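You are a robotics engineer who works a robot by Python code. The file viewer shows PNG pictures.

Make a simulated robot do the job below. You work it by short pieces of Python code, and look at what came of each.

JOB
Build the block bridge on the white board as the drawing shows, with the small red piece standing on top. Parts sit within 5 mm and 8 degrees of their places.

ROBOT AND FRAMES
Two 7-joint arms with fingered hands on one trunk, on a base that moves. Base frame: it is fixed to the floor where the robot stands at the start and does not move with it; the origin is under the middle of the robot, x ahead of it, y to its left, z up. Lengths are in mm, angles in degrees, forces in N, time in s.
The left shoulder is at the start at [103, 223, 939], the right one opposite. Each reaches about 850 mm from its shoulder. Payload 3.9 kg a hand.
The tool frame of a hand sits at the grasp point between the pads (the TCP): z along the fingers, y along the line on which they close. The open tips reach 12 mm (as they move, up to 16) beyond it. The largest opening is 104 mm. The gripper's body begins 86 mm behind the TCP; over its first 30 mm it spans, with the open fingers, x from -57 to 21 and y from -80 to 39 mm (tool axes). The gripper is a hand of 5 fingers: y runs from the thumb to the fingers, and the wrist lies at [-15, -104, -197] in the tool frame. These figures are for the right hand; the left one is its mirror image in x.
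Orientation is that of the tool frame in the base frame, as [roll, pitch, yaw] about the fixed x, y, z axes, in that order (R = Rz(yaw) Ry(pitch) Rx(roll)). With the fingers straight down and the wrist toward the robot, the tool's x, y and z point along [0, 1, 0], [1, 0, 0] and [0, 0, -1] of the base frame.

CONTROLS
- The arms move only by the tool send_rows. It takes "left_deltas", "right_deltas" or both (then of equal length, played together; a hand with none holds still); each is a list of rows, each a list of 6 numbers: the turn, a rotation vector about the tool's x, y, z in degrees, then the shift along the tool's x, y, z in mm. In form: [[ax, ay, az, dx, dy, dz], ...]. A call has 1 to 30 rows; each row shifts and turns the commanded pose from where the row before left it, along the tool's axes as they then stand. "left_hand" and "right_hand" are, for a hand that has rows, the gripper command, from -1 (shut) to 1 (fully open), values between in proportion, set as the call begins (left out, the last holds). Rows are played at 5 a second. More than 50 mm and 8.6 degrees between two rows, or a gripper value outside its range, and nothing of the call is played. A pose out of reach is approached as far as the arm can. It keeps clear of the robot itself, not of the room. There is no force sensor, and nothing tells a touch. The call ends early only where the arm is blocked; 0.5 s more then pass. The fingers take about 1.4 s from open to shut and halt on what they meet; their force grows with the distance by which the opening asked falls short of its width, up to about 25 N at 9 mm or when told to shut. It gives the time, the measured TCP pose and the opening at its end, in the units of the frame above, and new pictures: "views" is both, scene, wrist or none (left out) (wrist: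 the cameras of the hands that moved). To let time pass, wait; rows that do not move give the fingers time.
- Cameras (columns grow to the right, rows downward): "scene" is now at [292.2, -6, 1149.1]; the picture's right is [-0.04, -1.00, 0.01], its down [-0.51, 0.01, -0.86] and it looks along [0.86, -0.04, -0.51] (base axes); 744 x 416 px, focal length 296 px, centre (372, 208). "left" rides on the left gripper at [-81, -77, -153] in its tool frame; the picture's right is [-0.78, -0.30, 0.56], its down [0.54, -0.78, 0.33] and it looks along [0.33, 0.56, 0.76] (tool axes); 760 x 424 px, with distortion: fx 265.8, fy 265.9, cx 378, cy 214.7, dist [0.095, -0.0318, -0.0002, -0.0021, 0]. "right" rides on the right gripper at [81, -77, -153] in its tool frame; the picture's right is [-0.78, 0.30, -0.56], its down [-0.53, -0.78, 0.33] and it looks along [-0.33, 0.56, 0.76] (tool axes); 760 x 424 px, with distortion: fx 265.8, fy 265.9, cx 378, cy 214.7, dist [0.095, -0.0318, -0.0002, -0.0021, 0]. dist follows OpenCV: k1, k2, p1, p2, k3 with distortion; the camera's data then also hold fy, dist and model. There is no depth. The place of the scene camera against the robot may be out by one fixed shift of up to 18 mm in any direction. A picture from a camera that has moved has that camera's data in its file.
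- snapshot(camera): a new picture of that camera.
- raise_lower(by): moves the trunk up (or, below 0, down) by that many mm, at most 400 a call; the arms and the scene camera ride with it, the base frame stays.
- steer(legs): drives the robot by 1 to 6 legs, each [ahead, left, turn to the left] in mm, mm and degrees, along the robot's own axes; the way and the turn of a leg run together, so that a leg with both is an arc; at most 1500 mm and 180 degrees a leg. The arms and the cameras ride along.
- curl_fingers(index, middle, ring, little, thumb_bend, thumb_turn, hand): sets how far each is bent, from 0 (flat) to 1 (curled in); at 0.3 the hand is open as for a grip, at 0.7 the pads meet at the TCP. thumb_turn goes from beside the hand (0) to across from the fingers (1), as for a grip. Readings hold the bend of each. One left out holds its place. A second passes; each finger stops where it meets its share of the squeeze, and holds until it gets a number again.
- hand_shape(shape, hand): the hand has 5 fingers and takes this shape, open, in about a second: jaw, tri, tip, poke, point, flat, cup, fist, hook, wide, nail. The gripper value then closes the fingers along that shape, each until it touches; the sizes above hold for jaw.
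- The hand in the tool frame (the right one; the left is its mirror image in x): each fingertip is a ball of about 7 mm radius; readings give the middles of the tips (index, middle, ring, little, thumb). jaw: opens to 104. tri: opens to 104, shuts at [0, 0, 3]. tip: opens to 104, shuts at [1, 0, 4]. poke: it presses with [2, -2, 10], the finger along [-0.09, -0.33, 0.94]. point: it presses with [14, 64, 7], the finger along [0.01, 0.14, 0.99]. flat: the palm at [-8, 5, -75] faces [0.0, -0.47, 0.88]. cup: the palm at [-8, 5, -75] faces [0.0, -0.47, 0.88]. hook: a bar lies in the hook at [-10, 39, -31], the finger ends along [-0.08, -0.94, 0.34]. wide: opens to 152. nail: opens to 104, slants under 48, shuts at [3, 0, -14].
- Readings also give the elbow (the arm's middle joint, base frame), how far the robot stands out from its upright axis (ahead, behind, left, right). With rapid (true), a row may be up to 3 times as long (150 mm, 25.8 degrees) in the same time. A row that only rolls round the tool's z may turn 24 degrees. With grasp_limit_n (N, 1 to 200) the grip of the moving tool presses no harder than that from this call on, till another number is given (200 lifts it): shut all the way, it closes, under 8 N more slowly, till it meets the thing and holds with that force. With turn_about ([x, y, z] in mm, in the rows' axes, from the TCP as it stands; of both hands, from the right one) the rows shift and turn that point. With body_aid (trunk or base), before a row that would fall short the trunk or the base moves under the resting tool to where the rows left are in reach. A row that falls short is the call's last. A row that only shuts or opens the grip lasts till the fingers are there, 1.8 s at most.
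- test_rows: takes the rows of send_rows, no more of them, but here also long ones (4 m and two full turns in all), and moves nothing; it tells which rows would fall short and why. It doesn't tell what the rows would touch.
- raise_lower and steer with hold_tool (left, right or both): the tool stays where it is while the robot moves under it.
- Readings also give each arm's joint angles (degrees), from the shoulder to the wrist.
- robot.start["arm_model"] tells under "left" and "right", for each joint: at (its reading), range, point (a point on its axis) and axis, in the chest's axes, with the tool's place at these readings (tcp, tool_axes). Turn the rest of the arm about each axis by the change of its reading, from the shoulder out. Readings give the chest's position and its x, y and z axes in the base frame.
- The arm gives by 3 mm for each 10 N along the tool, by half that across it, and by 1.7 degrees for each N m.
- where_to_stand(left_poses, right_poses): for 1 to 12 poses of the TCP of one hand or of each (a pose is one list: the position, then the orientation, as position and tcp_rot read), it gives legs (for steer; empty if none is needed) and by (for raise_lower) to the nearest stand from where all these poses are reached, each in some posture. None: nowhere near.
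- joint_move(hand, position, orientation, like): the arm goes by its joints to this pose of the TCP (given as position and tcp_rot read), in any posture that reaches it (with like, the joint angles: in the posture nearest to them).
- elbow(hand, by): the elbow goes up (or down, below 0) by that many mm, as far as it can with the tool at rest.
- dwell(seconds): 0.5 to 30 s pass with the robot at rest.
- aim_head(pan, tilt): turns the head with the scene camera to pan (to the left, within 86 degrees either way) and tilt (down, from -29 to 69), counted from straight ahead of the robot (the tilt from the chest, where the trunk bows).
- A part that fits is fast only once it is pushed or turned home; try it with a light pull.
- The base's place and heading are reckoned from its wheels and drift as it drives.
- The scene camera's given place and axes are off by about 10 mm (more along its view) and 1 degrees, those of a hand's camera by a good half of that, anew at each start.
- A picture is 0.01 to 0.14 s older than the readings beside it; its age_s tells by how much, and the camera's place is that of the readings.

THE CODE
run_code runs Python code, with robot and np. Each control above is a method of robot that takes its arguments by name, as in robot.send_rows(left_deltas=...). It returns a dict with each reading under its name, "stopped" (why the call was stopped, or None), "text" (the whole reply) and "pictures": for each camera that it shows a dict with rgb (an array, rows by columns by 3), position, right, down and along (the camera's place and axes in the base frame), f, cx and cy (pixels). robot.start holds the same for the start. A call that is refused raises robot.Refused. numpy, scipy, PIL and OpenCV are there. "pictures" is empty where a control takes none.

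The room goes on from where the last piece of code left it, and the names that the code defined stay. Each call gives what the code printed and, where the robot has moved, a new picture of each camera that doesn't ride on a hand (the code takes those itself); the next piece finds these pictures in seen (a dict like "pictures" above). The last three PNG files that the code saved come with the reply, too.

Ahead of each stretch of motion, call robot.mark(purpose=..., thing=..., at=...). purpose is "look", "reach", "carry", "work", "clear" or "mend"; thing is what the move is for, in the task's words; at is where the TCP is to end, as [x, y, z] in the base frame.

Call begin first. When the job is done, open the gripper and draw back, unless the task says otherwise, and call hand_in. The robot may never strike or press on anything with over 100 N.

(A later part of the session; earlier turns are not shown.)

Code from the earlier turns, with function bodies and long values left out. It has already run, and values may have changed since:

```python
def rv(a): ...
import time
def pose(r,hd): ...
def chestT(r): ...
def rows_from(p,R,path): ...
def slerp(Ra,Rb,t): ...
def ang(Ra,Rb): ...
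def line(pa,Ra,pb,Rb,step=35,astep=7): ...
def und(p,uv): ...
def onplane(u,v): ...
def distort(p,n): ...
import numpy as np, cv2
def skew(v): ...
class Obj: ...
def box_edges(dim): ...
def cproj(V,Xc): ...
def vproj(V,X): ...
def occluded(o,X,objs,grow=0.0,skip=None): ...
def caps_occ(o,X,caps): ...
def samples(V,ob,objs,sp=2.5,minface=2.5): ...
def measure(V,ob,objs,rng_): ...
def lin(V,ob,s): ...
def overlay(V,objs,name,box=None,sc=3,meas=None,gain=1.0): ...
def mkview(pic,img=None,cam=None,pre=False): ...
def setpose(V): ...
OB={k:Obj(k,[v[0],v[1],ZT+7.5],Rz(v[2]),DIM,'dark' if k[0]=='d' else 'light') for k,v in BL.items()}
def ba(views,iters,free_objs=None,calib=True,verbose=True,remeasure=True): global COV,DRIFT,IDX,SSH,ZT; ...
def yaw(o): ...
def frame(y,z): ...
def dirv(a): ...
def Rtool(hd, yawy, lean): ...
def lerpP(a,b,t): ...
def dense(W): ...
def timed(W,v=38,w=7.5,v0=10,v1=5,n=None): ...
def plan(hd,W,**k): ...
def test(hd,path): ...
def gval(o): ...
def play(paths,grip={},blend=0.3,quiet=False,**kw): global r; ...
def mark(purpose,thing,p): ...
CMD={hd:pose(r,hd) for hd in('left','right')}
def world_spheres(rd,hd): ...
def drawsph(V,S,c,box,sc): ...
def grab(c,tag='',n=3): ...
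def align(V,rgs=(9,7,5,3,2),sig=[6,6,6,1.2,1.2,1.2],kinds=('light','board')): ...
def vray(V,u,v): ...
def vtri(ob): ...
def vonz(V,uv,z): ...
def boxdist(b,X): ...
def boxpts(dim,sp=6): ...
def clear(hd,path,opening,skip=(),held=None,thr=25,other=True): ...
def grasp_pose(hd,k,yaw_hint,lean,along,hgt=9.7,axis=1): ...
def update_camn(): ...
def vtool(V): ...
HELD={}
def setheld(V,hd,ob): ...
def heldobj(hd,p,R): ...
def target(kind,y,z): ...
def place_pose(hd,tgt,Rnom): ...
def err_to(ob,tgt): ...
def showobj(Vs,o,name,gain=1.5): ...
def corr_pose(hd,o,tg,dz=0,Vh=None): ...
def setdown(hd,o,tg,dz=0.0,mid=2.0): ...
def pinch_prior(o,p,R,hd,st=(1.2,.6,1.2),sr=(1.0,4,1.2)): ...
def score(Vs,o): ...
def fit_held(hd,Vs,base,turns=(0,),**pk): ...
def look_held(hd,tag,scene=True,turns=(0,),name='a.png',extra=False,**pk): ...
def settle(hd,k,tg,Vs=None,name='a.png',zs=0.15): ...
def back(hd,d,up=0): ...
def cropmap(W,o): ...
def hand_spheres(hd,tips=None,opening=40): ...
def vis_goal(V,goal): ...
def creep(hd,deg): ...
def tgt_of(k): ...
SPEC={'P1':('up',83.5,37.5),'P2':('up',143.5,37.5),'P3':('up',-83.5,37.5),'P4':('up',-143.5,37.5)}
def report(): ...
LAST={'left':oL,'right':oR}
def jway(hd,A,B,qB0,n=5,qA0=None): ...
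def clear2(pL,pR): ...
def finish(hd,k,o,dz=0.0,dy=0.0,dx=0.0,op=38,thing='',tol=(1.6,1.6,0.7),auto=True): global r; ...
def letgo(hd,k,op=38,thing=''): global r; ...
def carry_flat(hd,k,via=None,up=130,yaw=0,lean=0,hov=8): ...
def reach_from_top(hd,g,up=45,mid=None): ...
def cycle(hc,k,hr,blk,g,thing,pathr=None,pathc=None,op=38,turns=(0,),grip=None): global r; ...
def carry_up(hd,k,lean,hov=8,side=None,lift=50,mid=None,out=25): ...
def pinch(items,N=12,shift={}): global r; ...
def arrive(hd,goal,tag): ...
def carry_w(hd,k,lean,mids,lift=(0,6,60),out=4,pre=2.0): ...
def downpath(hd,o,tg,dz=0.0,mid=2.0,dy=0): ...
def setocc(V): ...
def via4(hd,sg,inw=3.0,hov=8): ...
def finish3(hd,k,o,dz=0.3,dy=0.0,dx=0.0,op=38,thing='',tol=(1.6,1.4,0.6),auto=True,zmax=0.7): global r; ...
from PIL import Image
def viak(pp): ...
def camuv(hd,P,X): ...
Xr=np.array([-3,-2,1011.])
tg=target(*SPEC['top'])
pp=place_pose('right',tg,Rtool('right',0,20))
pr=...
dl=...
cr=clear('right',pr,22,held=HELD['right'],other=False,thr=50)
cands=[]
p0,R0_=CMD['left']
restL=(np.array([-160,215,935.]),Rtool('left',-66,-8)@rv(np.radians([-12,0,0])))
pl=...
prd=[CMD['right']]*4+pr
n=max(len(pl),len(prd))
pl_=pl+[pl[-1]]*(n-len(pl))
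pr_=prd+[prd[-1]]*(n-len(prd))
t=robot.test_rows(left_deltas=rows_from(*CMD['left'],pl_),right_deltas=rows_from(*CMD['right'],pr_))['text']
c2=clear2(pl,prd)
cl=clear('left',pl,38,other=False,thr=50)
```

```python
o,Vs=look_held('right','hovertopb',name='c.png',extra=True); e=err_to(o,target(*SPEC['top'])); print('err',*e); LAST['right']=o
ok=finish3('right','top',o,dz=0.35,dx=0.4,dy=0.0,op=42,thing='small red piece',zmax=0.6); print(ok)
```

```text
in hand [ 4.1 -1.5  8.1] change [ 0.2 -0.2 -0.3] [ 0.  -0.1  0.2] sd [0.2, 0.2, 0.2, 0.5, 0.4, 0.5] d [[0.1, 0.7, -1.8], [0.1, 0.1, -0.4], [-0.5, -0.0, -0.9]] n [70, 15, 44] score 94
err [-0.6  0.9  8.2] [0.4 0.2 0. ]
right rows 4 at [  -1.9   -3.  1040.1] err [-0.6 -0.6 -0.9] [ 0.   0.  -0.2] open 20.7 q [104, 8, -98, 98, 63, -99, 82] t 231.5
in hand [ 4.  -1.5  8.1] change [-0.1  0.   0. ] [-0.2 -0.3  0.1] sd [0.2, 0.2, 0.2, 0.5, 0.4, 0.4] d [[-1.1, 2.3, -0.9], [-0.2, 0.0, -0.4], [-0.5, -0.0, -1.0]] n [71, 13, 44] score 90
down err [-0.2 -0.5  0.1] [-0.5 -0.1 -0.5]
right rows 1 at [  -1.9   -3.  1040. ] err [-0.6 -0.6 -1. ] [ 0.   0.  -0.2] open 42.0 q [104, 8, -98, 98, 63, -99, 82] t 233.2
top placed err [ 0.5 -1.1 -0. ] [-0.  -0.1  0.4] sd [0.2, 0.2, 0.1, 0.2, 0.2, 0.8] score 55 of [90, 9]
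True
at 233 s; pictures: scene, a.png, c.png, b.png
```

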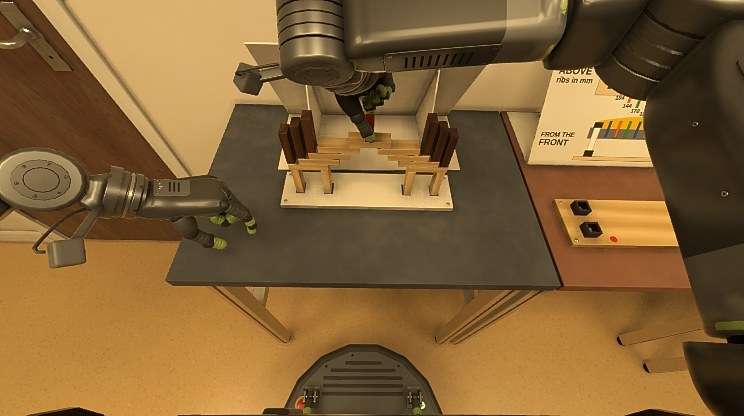

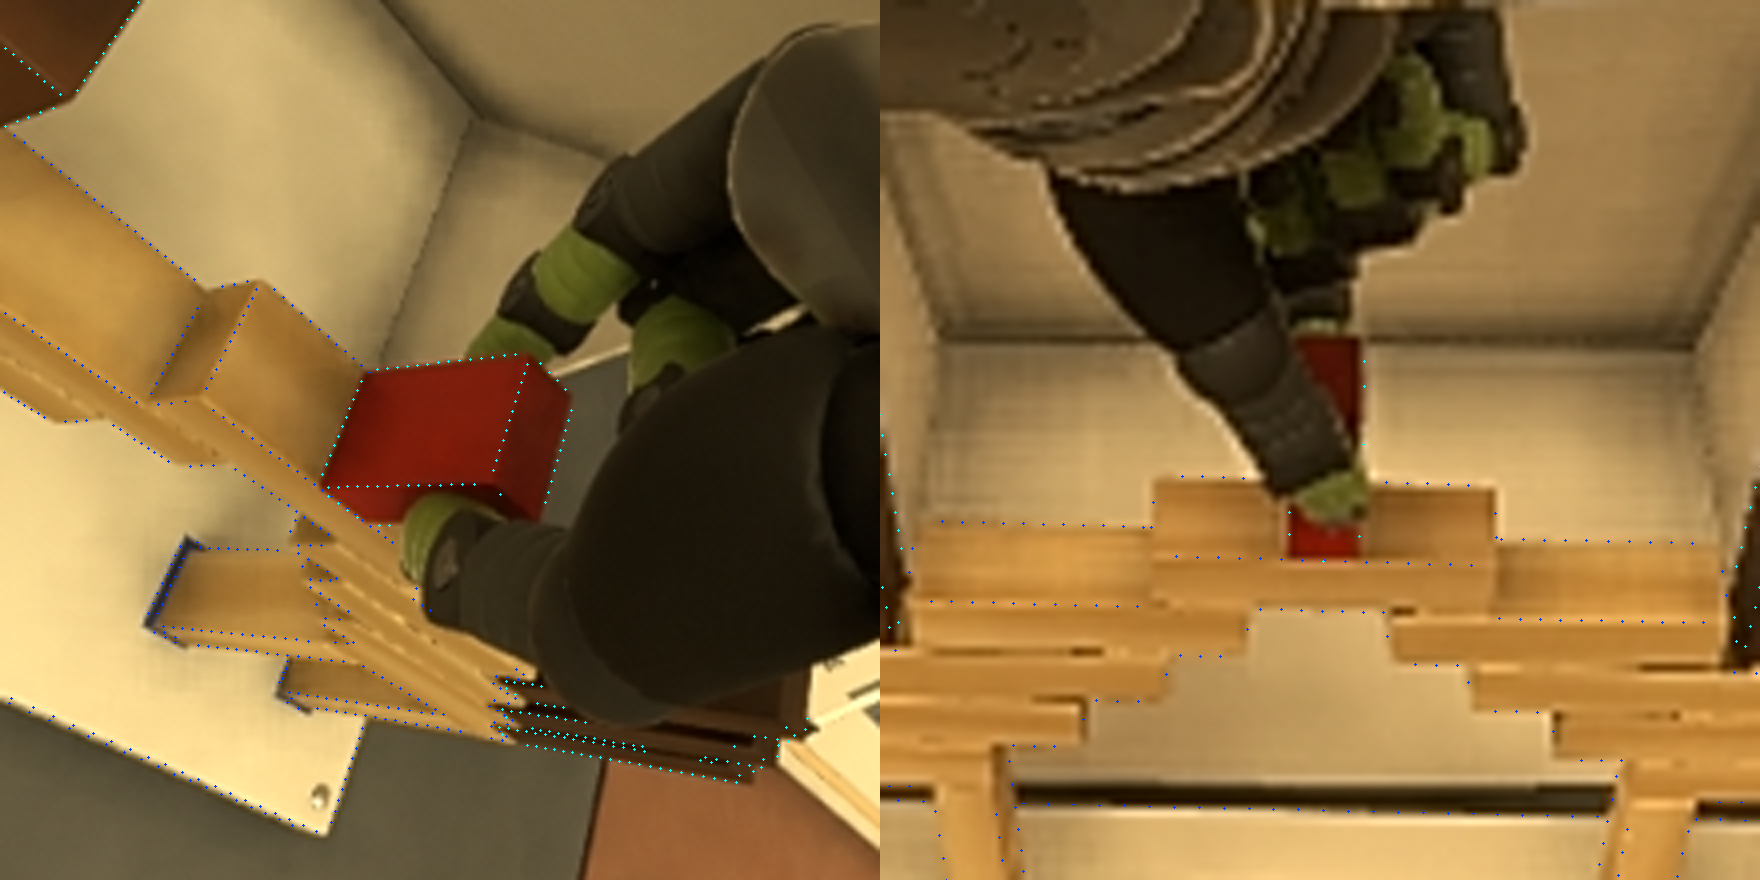

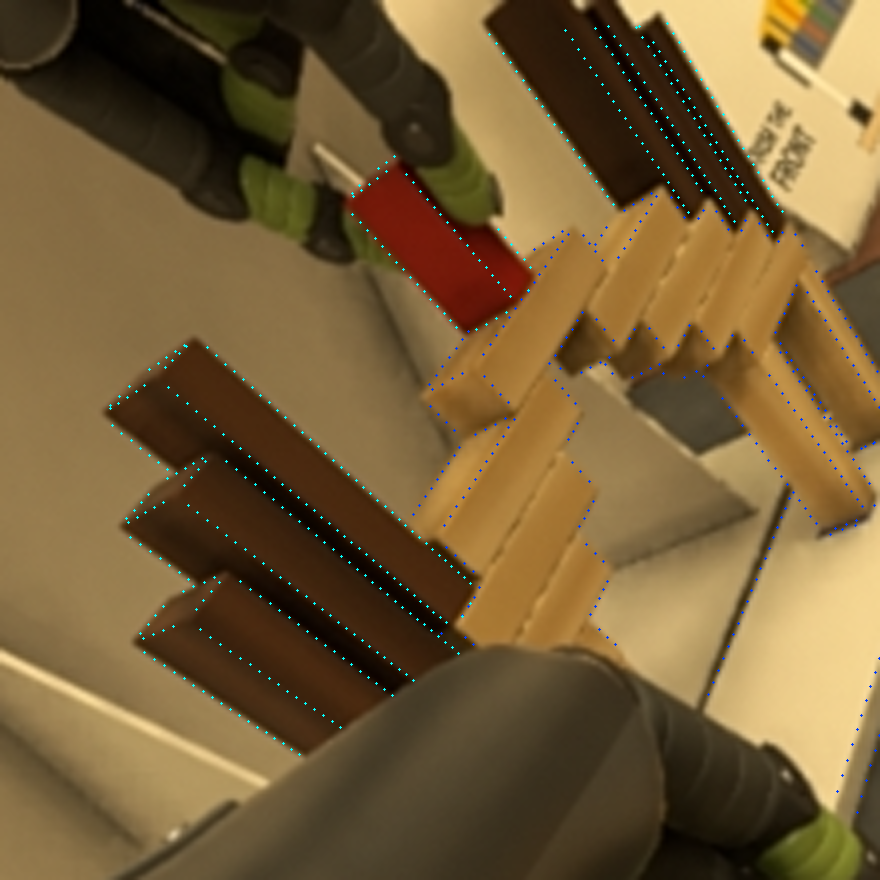

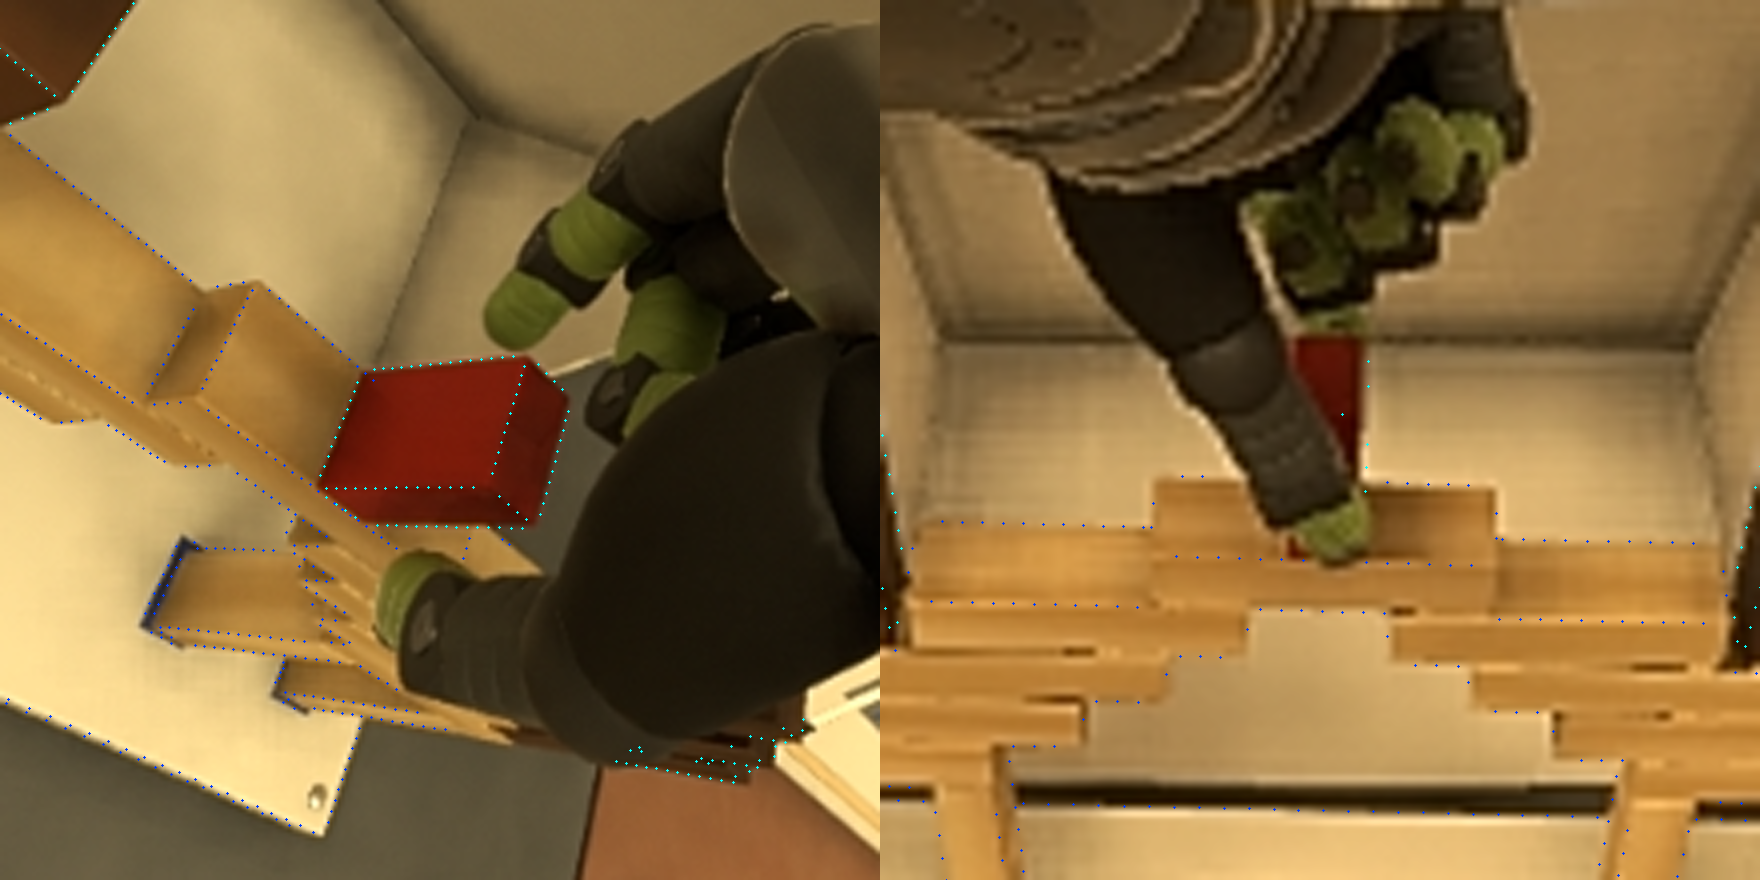

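```python
p0,R0_=CMD['right']
restR=(np.array([-160,-225,940.]),Rtool('right',66,-8)@rv(np.radians([-12,0,0])))
pr=plan('right',[(p0+[0,6,30],R0_),(p0+[-8,4,56],R0_),(np.array([-92,-35,1082.]),slerp(R0_,restR[1],.28)),(np.array([-138,-135,1000.]),slerp(R0_,restR[1],.72)),restR],v0=6,w=8)
t=test('right',pr); cr=clear('right',pr,42,other=True,thr=50); print(len(pr),t,cr)
if 'every' in t and cr['top'][0]>6 and min(v[0] for k,v in cr.items() if k not in('top','key'))>20:
    mark('clear','small red piece and the finished bridge',restR[0]); r=play({'right':pr}); time.sleep(0.5)
```

```text
17 every row is in reach {'L4': (45.8, 'row0.0', 's24'), 'R4': (45.3, 'row0.0', 's24'), 'key': (29.4, 'row0.0', 's24'), 'top': (7.9, 'row0.0', 's24')}
right rows 17 at [-160.8 -225.3  940.7] err [-0.8 -0.3  0.7] [-0.3 -0.1  0. ] open 42.0 q [79, 86, -96, 127, 117, -38, -44] t 237.6
at 238 s; pictures: scene
```

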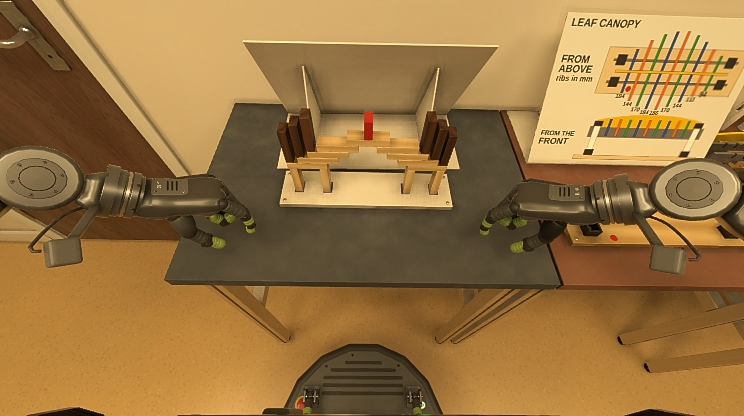

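```python
Vs=[grab('scene','fin'),grab('left','fin'),grab('right','fin')]
for W_ in Vs: align(W_,(3,2,1.5),sig=[1.5,1.5,1.5,.3,.3,.3],kinds=('light','board','dark','red'))
parts=[OB[k] for k in SPEC if k in OB]; print(len(parts),[k for k in OB if k not in SPEC])
for o in parts: o.prior=(o.p.copy(),o.R.copy(),3,3); o.zs=1.0; o.ts=1.0
ba(Vs,[3,2,1.5],free_objs=parts,calib=False,verbose=False)
for k in SPEC:
    e,er=err_to(OB[k],target(*SPEC[k])); print(k,e,er,'|%.1f mm %.1f deg|'%(np.linalg.norm(e),np.linalg.norm(er)),'pts',[len(s['r']) if s else 0 for W_ in Vs for oo,s in W_['meas'] if oo is OB[k]])
Image.fromarray(Vs[0]['img'].astype('uint8')).crop((265,95,475,220)).resize((1470,875),Image.LANCZOS).save('a.png')
Image.fromarray(np.vstack([Vs[1]['img'],Vs[2]['img']]).astype('uint8')).resize((1140,1272),Image.LANCZOS).save('b.png')
import glob,os; print(sorted(glob.glob('*.png'),key=os.path.getmtime)[:40], os.getcwd())
```

```text
20 ['board', 'panel']
P1 [-0.3  1.3 -1.2] [-0.1  0.  -0.2] |1.8 mm 0.2 deg| pts [43, 0, 54]
P2 [ 0.5 -0.5 -0.5] [-0.3  0.2 -0.7] |0.9 mm 0.8 deg| pts [38, 0, 46]
P3 [-0.5 -1.7 -1. ] [ 0.1 -0.  -1.5] |2.1 mm 1.5 deg| pts [39, 50, 0]
P4 [ 0.1  0.8 -0.6] [ 0.2  0.2 -0.7] |1.0 mm 0.8 deg| pts [38, 48, 0]
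L1 [-1.1  0.8  0.4] [0.6 0.4 0. ] |1.4 mm 0.7 deg| pts [29, 2, 19]
L2 [-0.7 -1.2  0.4] [0.5 0.1 0.3] |1.4 mm 0.6 deg| pts [12, 8, 12]
L3 [ 0.3 -1.3  0.5] [-0.1 -0.   0.7] |1.4 mm 0.7 deg| pts [11, 14, 14]
L4 [ 0.8  0.4 -0.1] [-0.1 -0.9  0.2] |0.9 mm 0.9 deg| pts [47, 33, 29]
WL1 [0.  1.4 0.2] [-0.  -0.1 -3.1] |1.4 mm 3.1 deg| pts [54, 47, 44]
WL2 [-0.3 -0.1  0.2] [ 0.1 -0.2 -0.6] |0.4 mm 0.6 deg| pts [56, 74, 45]
WL3 [-0.3 -0.4  0.3] [ 0.1 -0.3  0.1] |0.5 mm 0.3 deg| pts [76, 95, 65]
R1 [ 0.  -0.5  0.4] [-0.2  0.1  0.2] |0.6 mm 0.3 deg| pts [18, 13, 0]
R2 [-0.6 -1.1  0.4] [-0.2  0.2  0.6] |1.3 mm 0.7 deg| pts [12, 13, 7]
R3 [-0.3  0.2  0.7] [-0.4  0.3 -0.4] |0.8 mm 0.6 deg| pts [12, 16, 13]
R4 [ 0.  -0.8  0. ] [ 0.  -1.1 -0.3] |0.8 mm 1.1 deg| pts [45, 29, 32]
WR1 [ 0.4 -0.7  0.2] [ 0.2 -0.   1. ] |0.8 mm 1.0 deg| pts [51, 40, 42]
WR2 [-0.1 -0.6  0.3] [ 0.  -0.1  1. ] |0.7 mm 1.0 deg| pts [54, 47, 66]
WR3 [ 0.8 -0.3  0.4] [ 0.  -0.3 -0.9] |0.9 mm 0.9 deg| pts [75, 52, 85]
key [ 1.1 -0.7  0.2] [-0.1  0.4 -0.5] |1.4 mm 0.7 deg| pts [63, 52, 49]
top [ 0.9 -0.4  0.5] [-0.2 -0.2 -0.1] |1.1 mm 0.3 deg| pts [35, 57, 52]
['scene.png', 'left.png', 'right.png', 'c.png', 'a.png', 'b.png'] /workdir/runs/start0
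at 238 s; pictures: a.png, b.png
```

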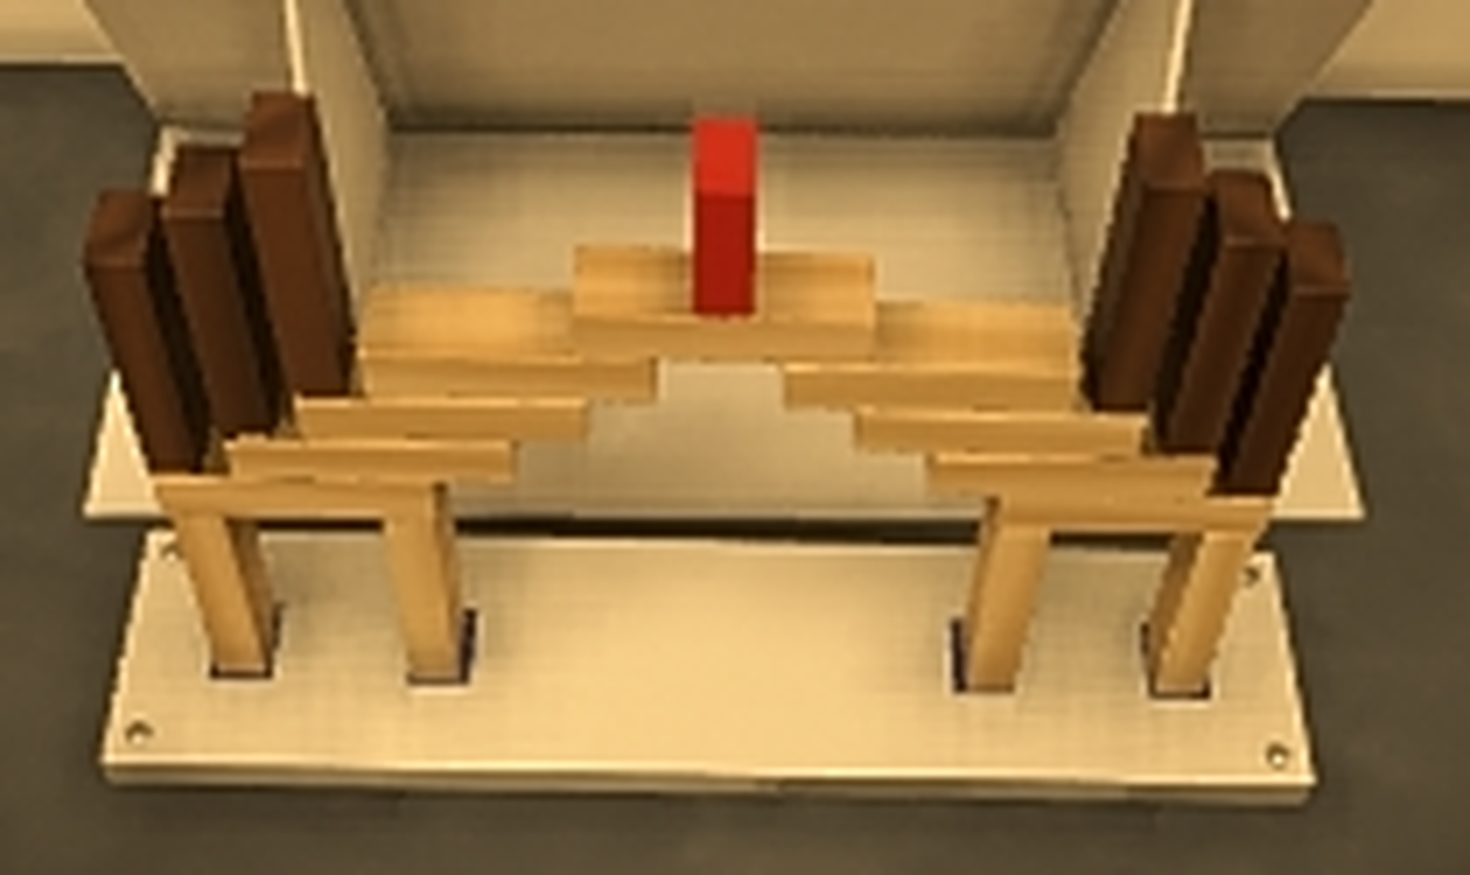

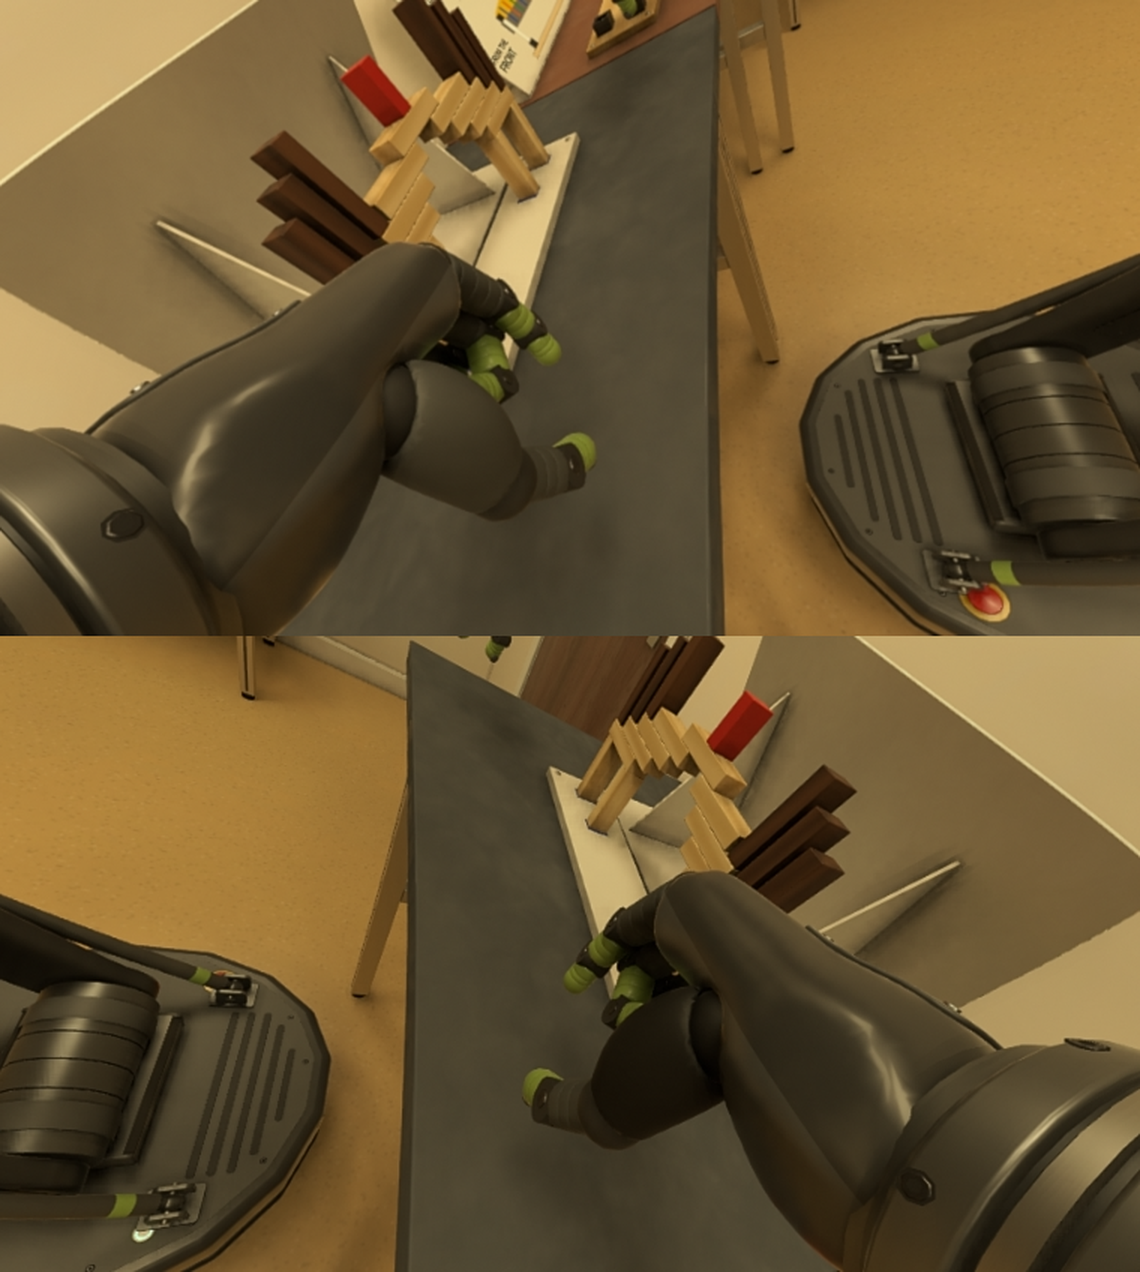

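```python
found=[]
def walk(n,v,d=0):
    if isinstance(v,dict):
        if 'rgb' in v and 'position' in v: found.append((n,v)); return
        if d<3:
            for k,x in list(v.items())[:400]: walk(n+'/'+str(k),x,d+1)
    elif isinstance(v,(list,tuple)) and d<3:
        for i,x in enumerate(v[:400]): walk(n+'/%d'%i,x,d+1)
for n,v in list(globals().items()):
    if not n.startswith('__') and n!='found': walk(n,v)
seenid=set(); cand=[]
for n,v in found:
    if id(v) in seenid: continue
    seenid.add(id(v)); al=np.array(v['along'])
    if al[0]<0.1 and al[2]>-0.85: cand.append((n,v)); print(n,np.round(v['position']),al.round(2))
print(len(found))
for (n,v),nm in zip(cand[:3],'abc'): Image.fromarray(np.array(v['rgb']).astype('uint8')).resize((1520,848),Image.LANCZOS).save(nm+'.png')
```

```text
VIEWS/7 [ 888.   79. 1347.] [-0.5 -0.1 -0.8]
Cc [ 890.   79. 1344.] [-0.6 -0.1 -0.8]
62
at 238 s; pictures: a.png, b.png
```

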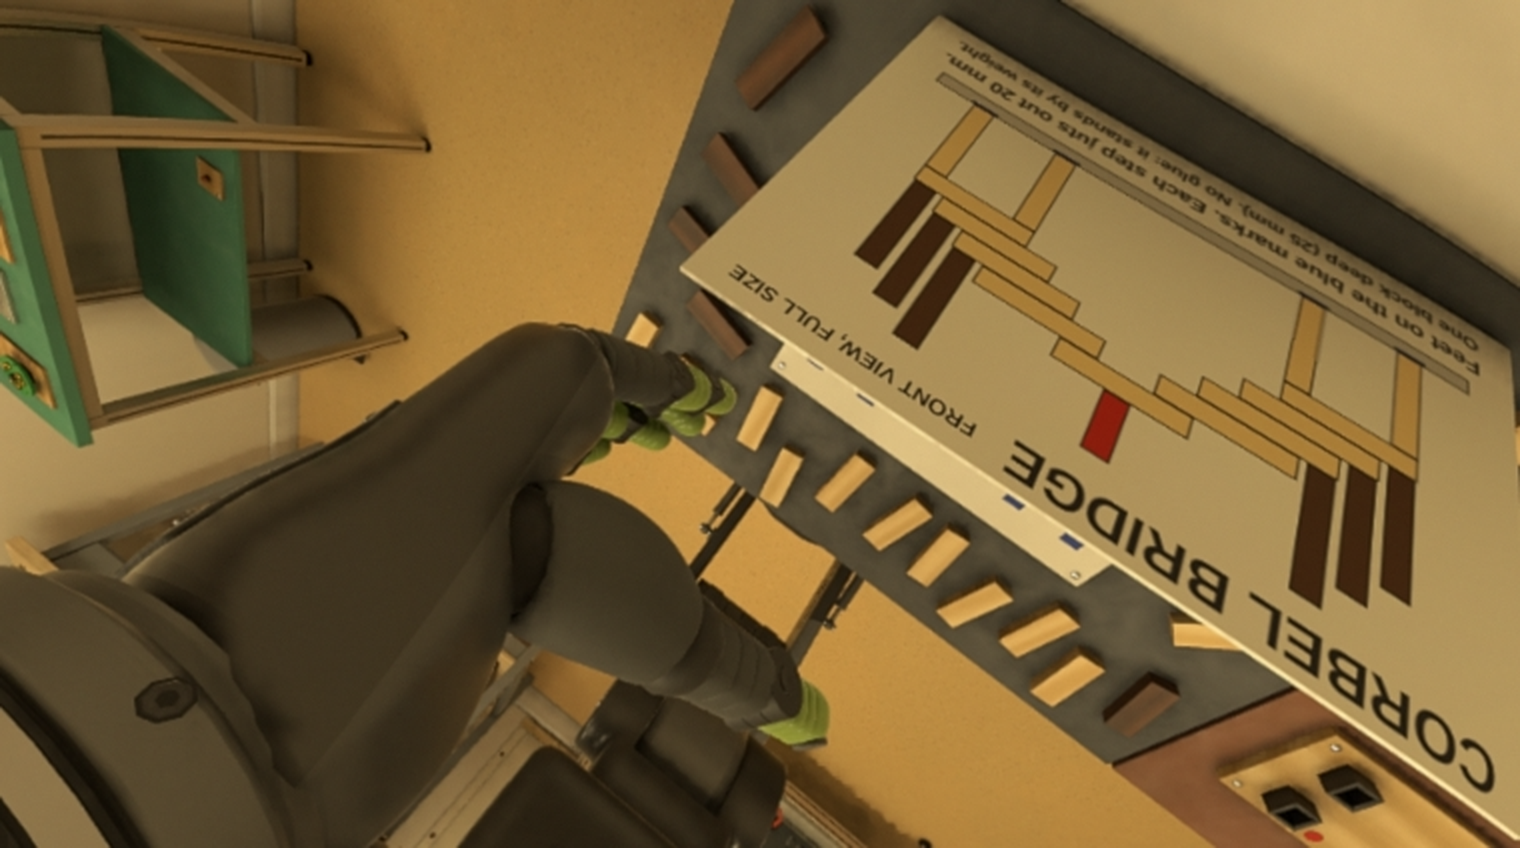

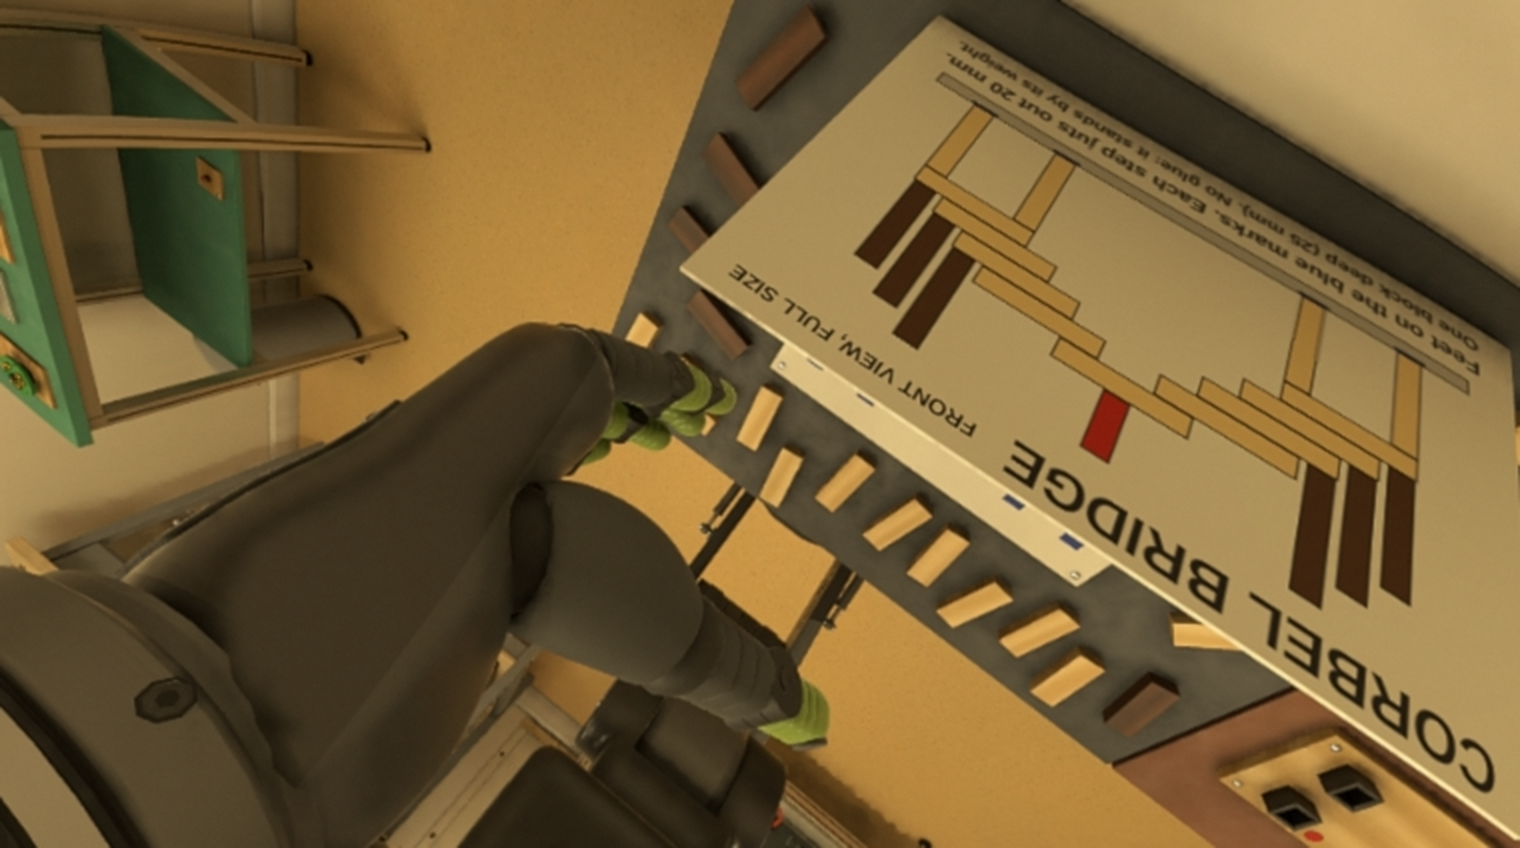

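Request:
hand_in()

```text
Handed in.
```

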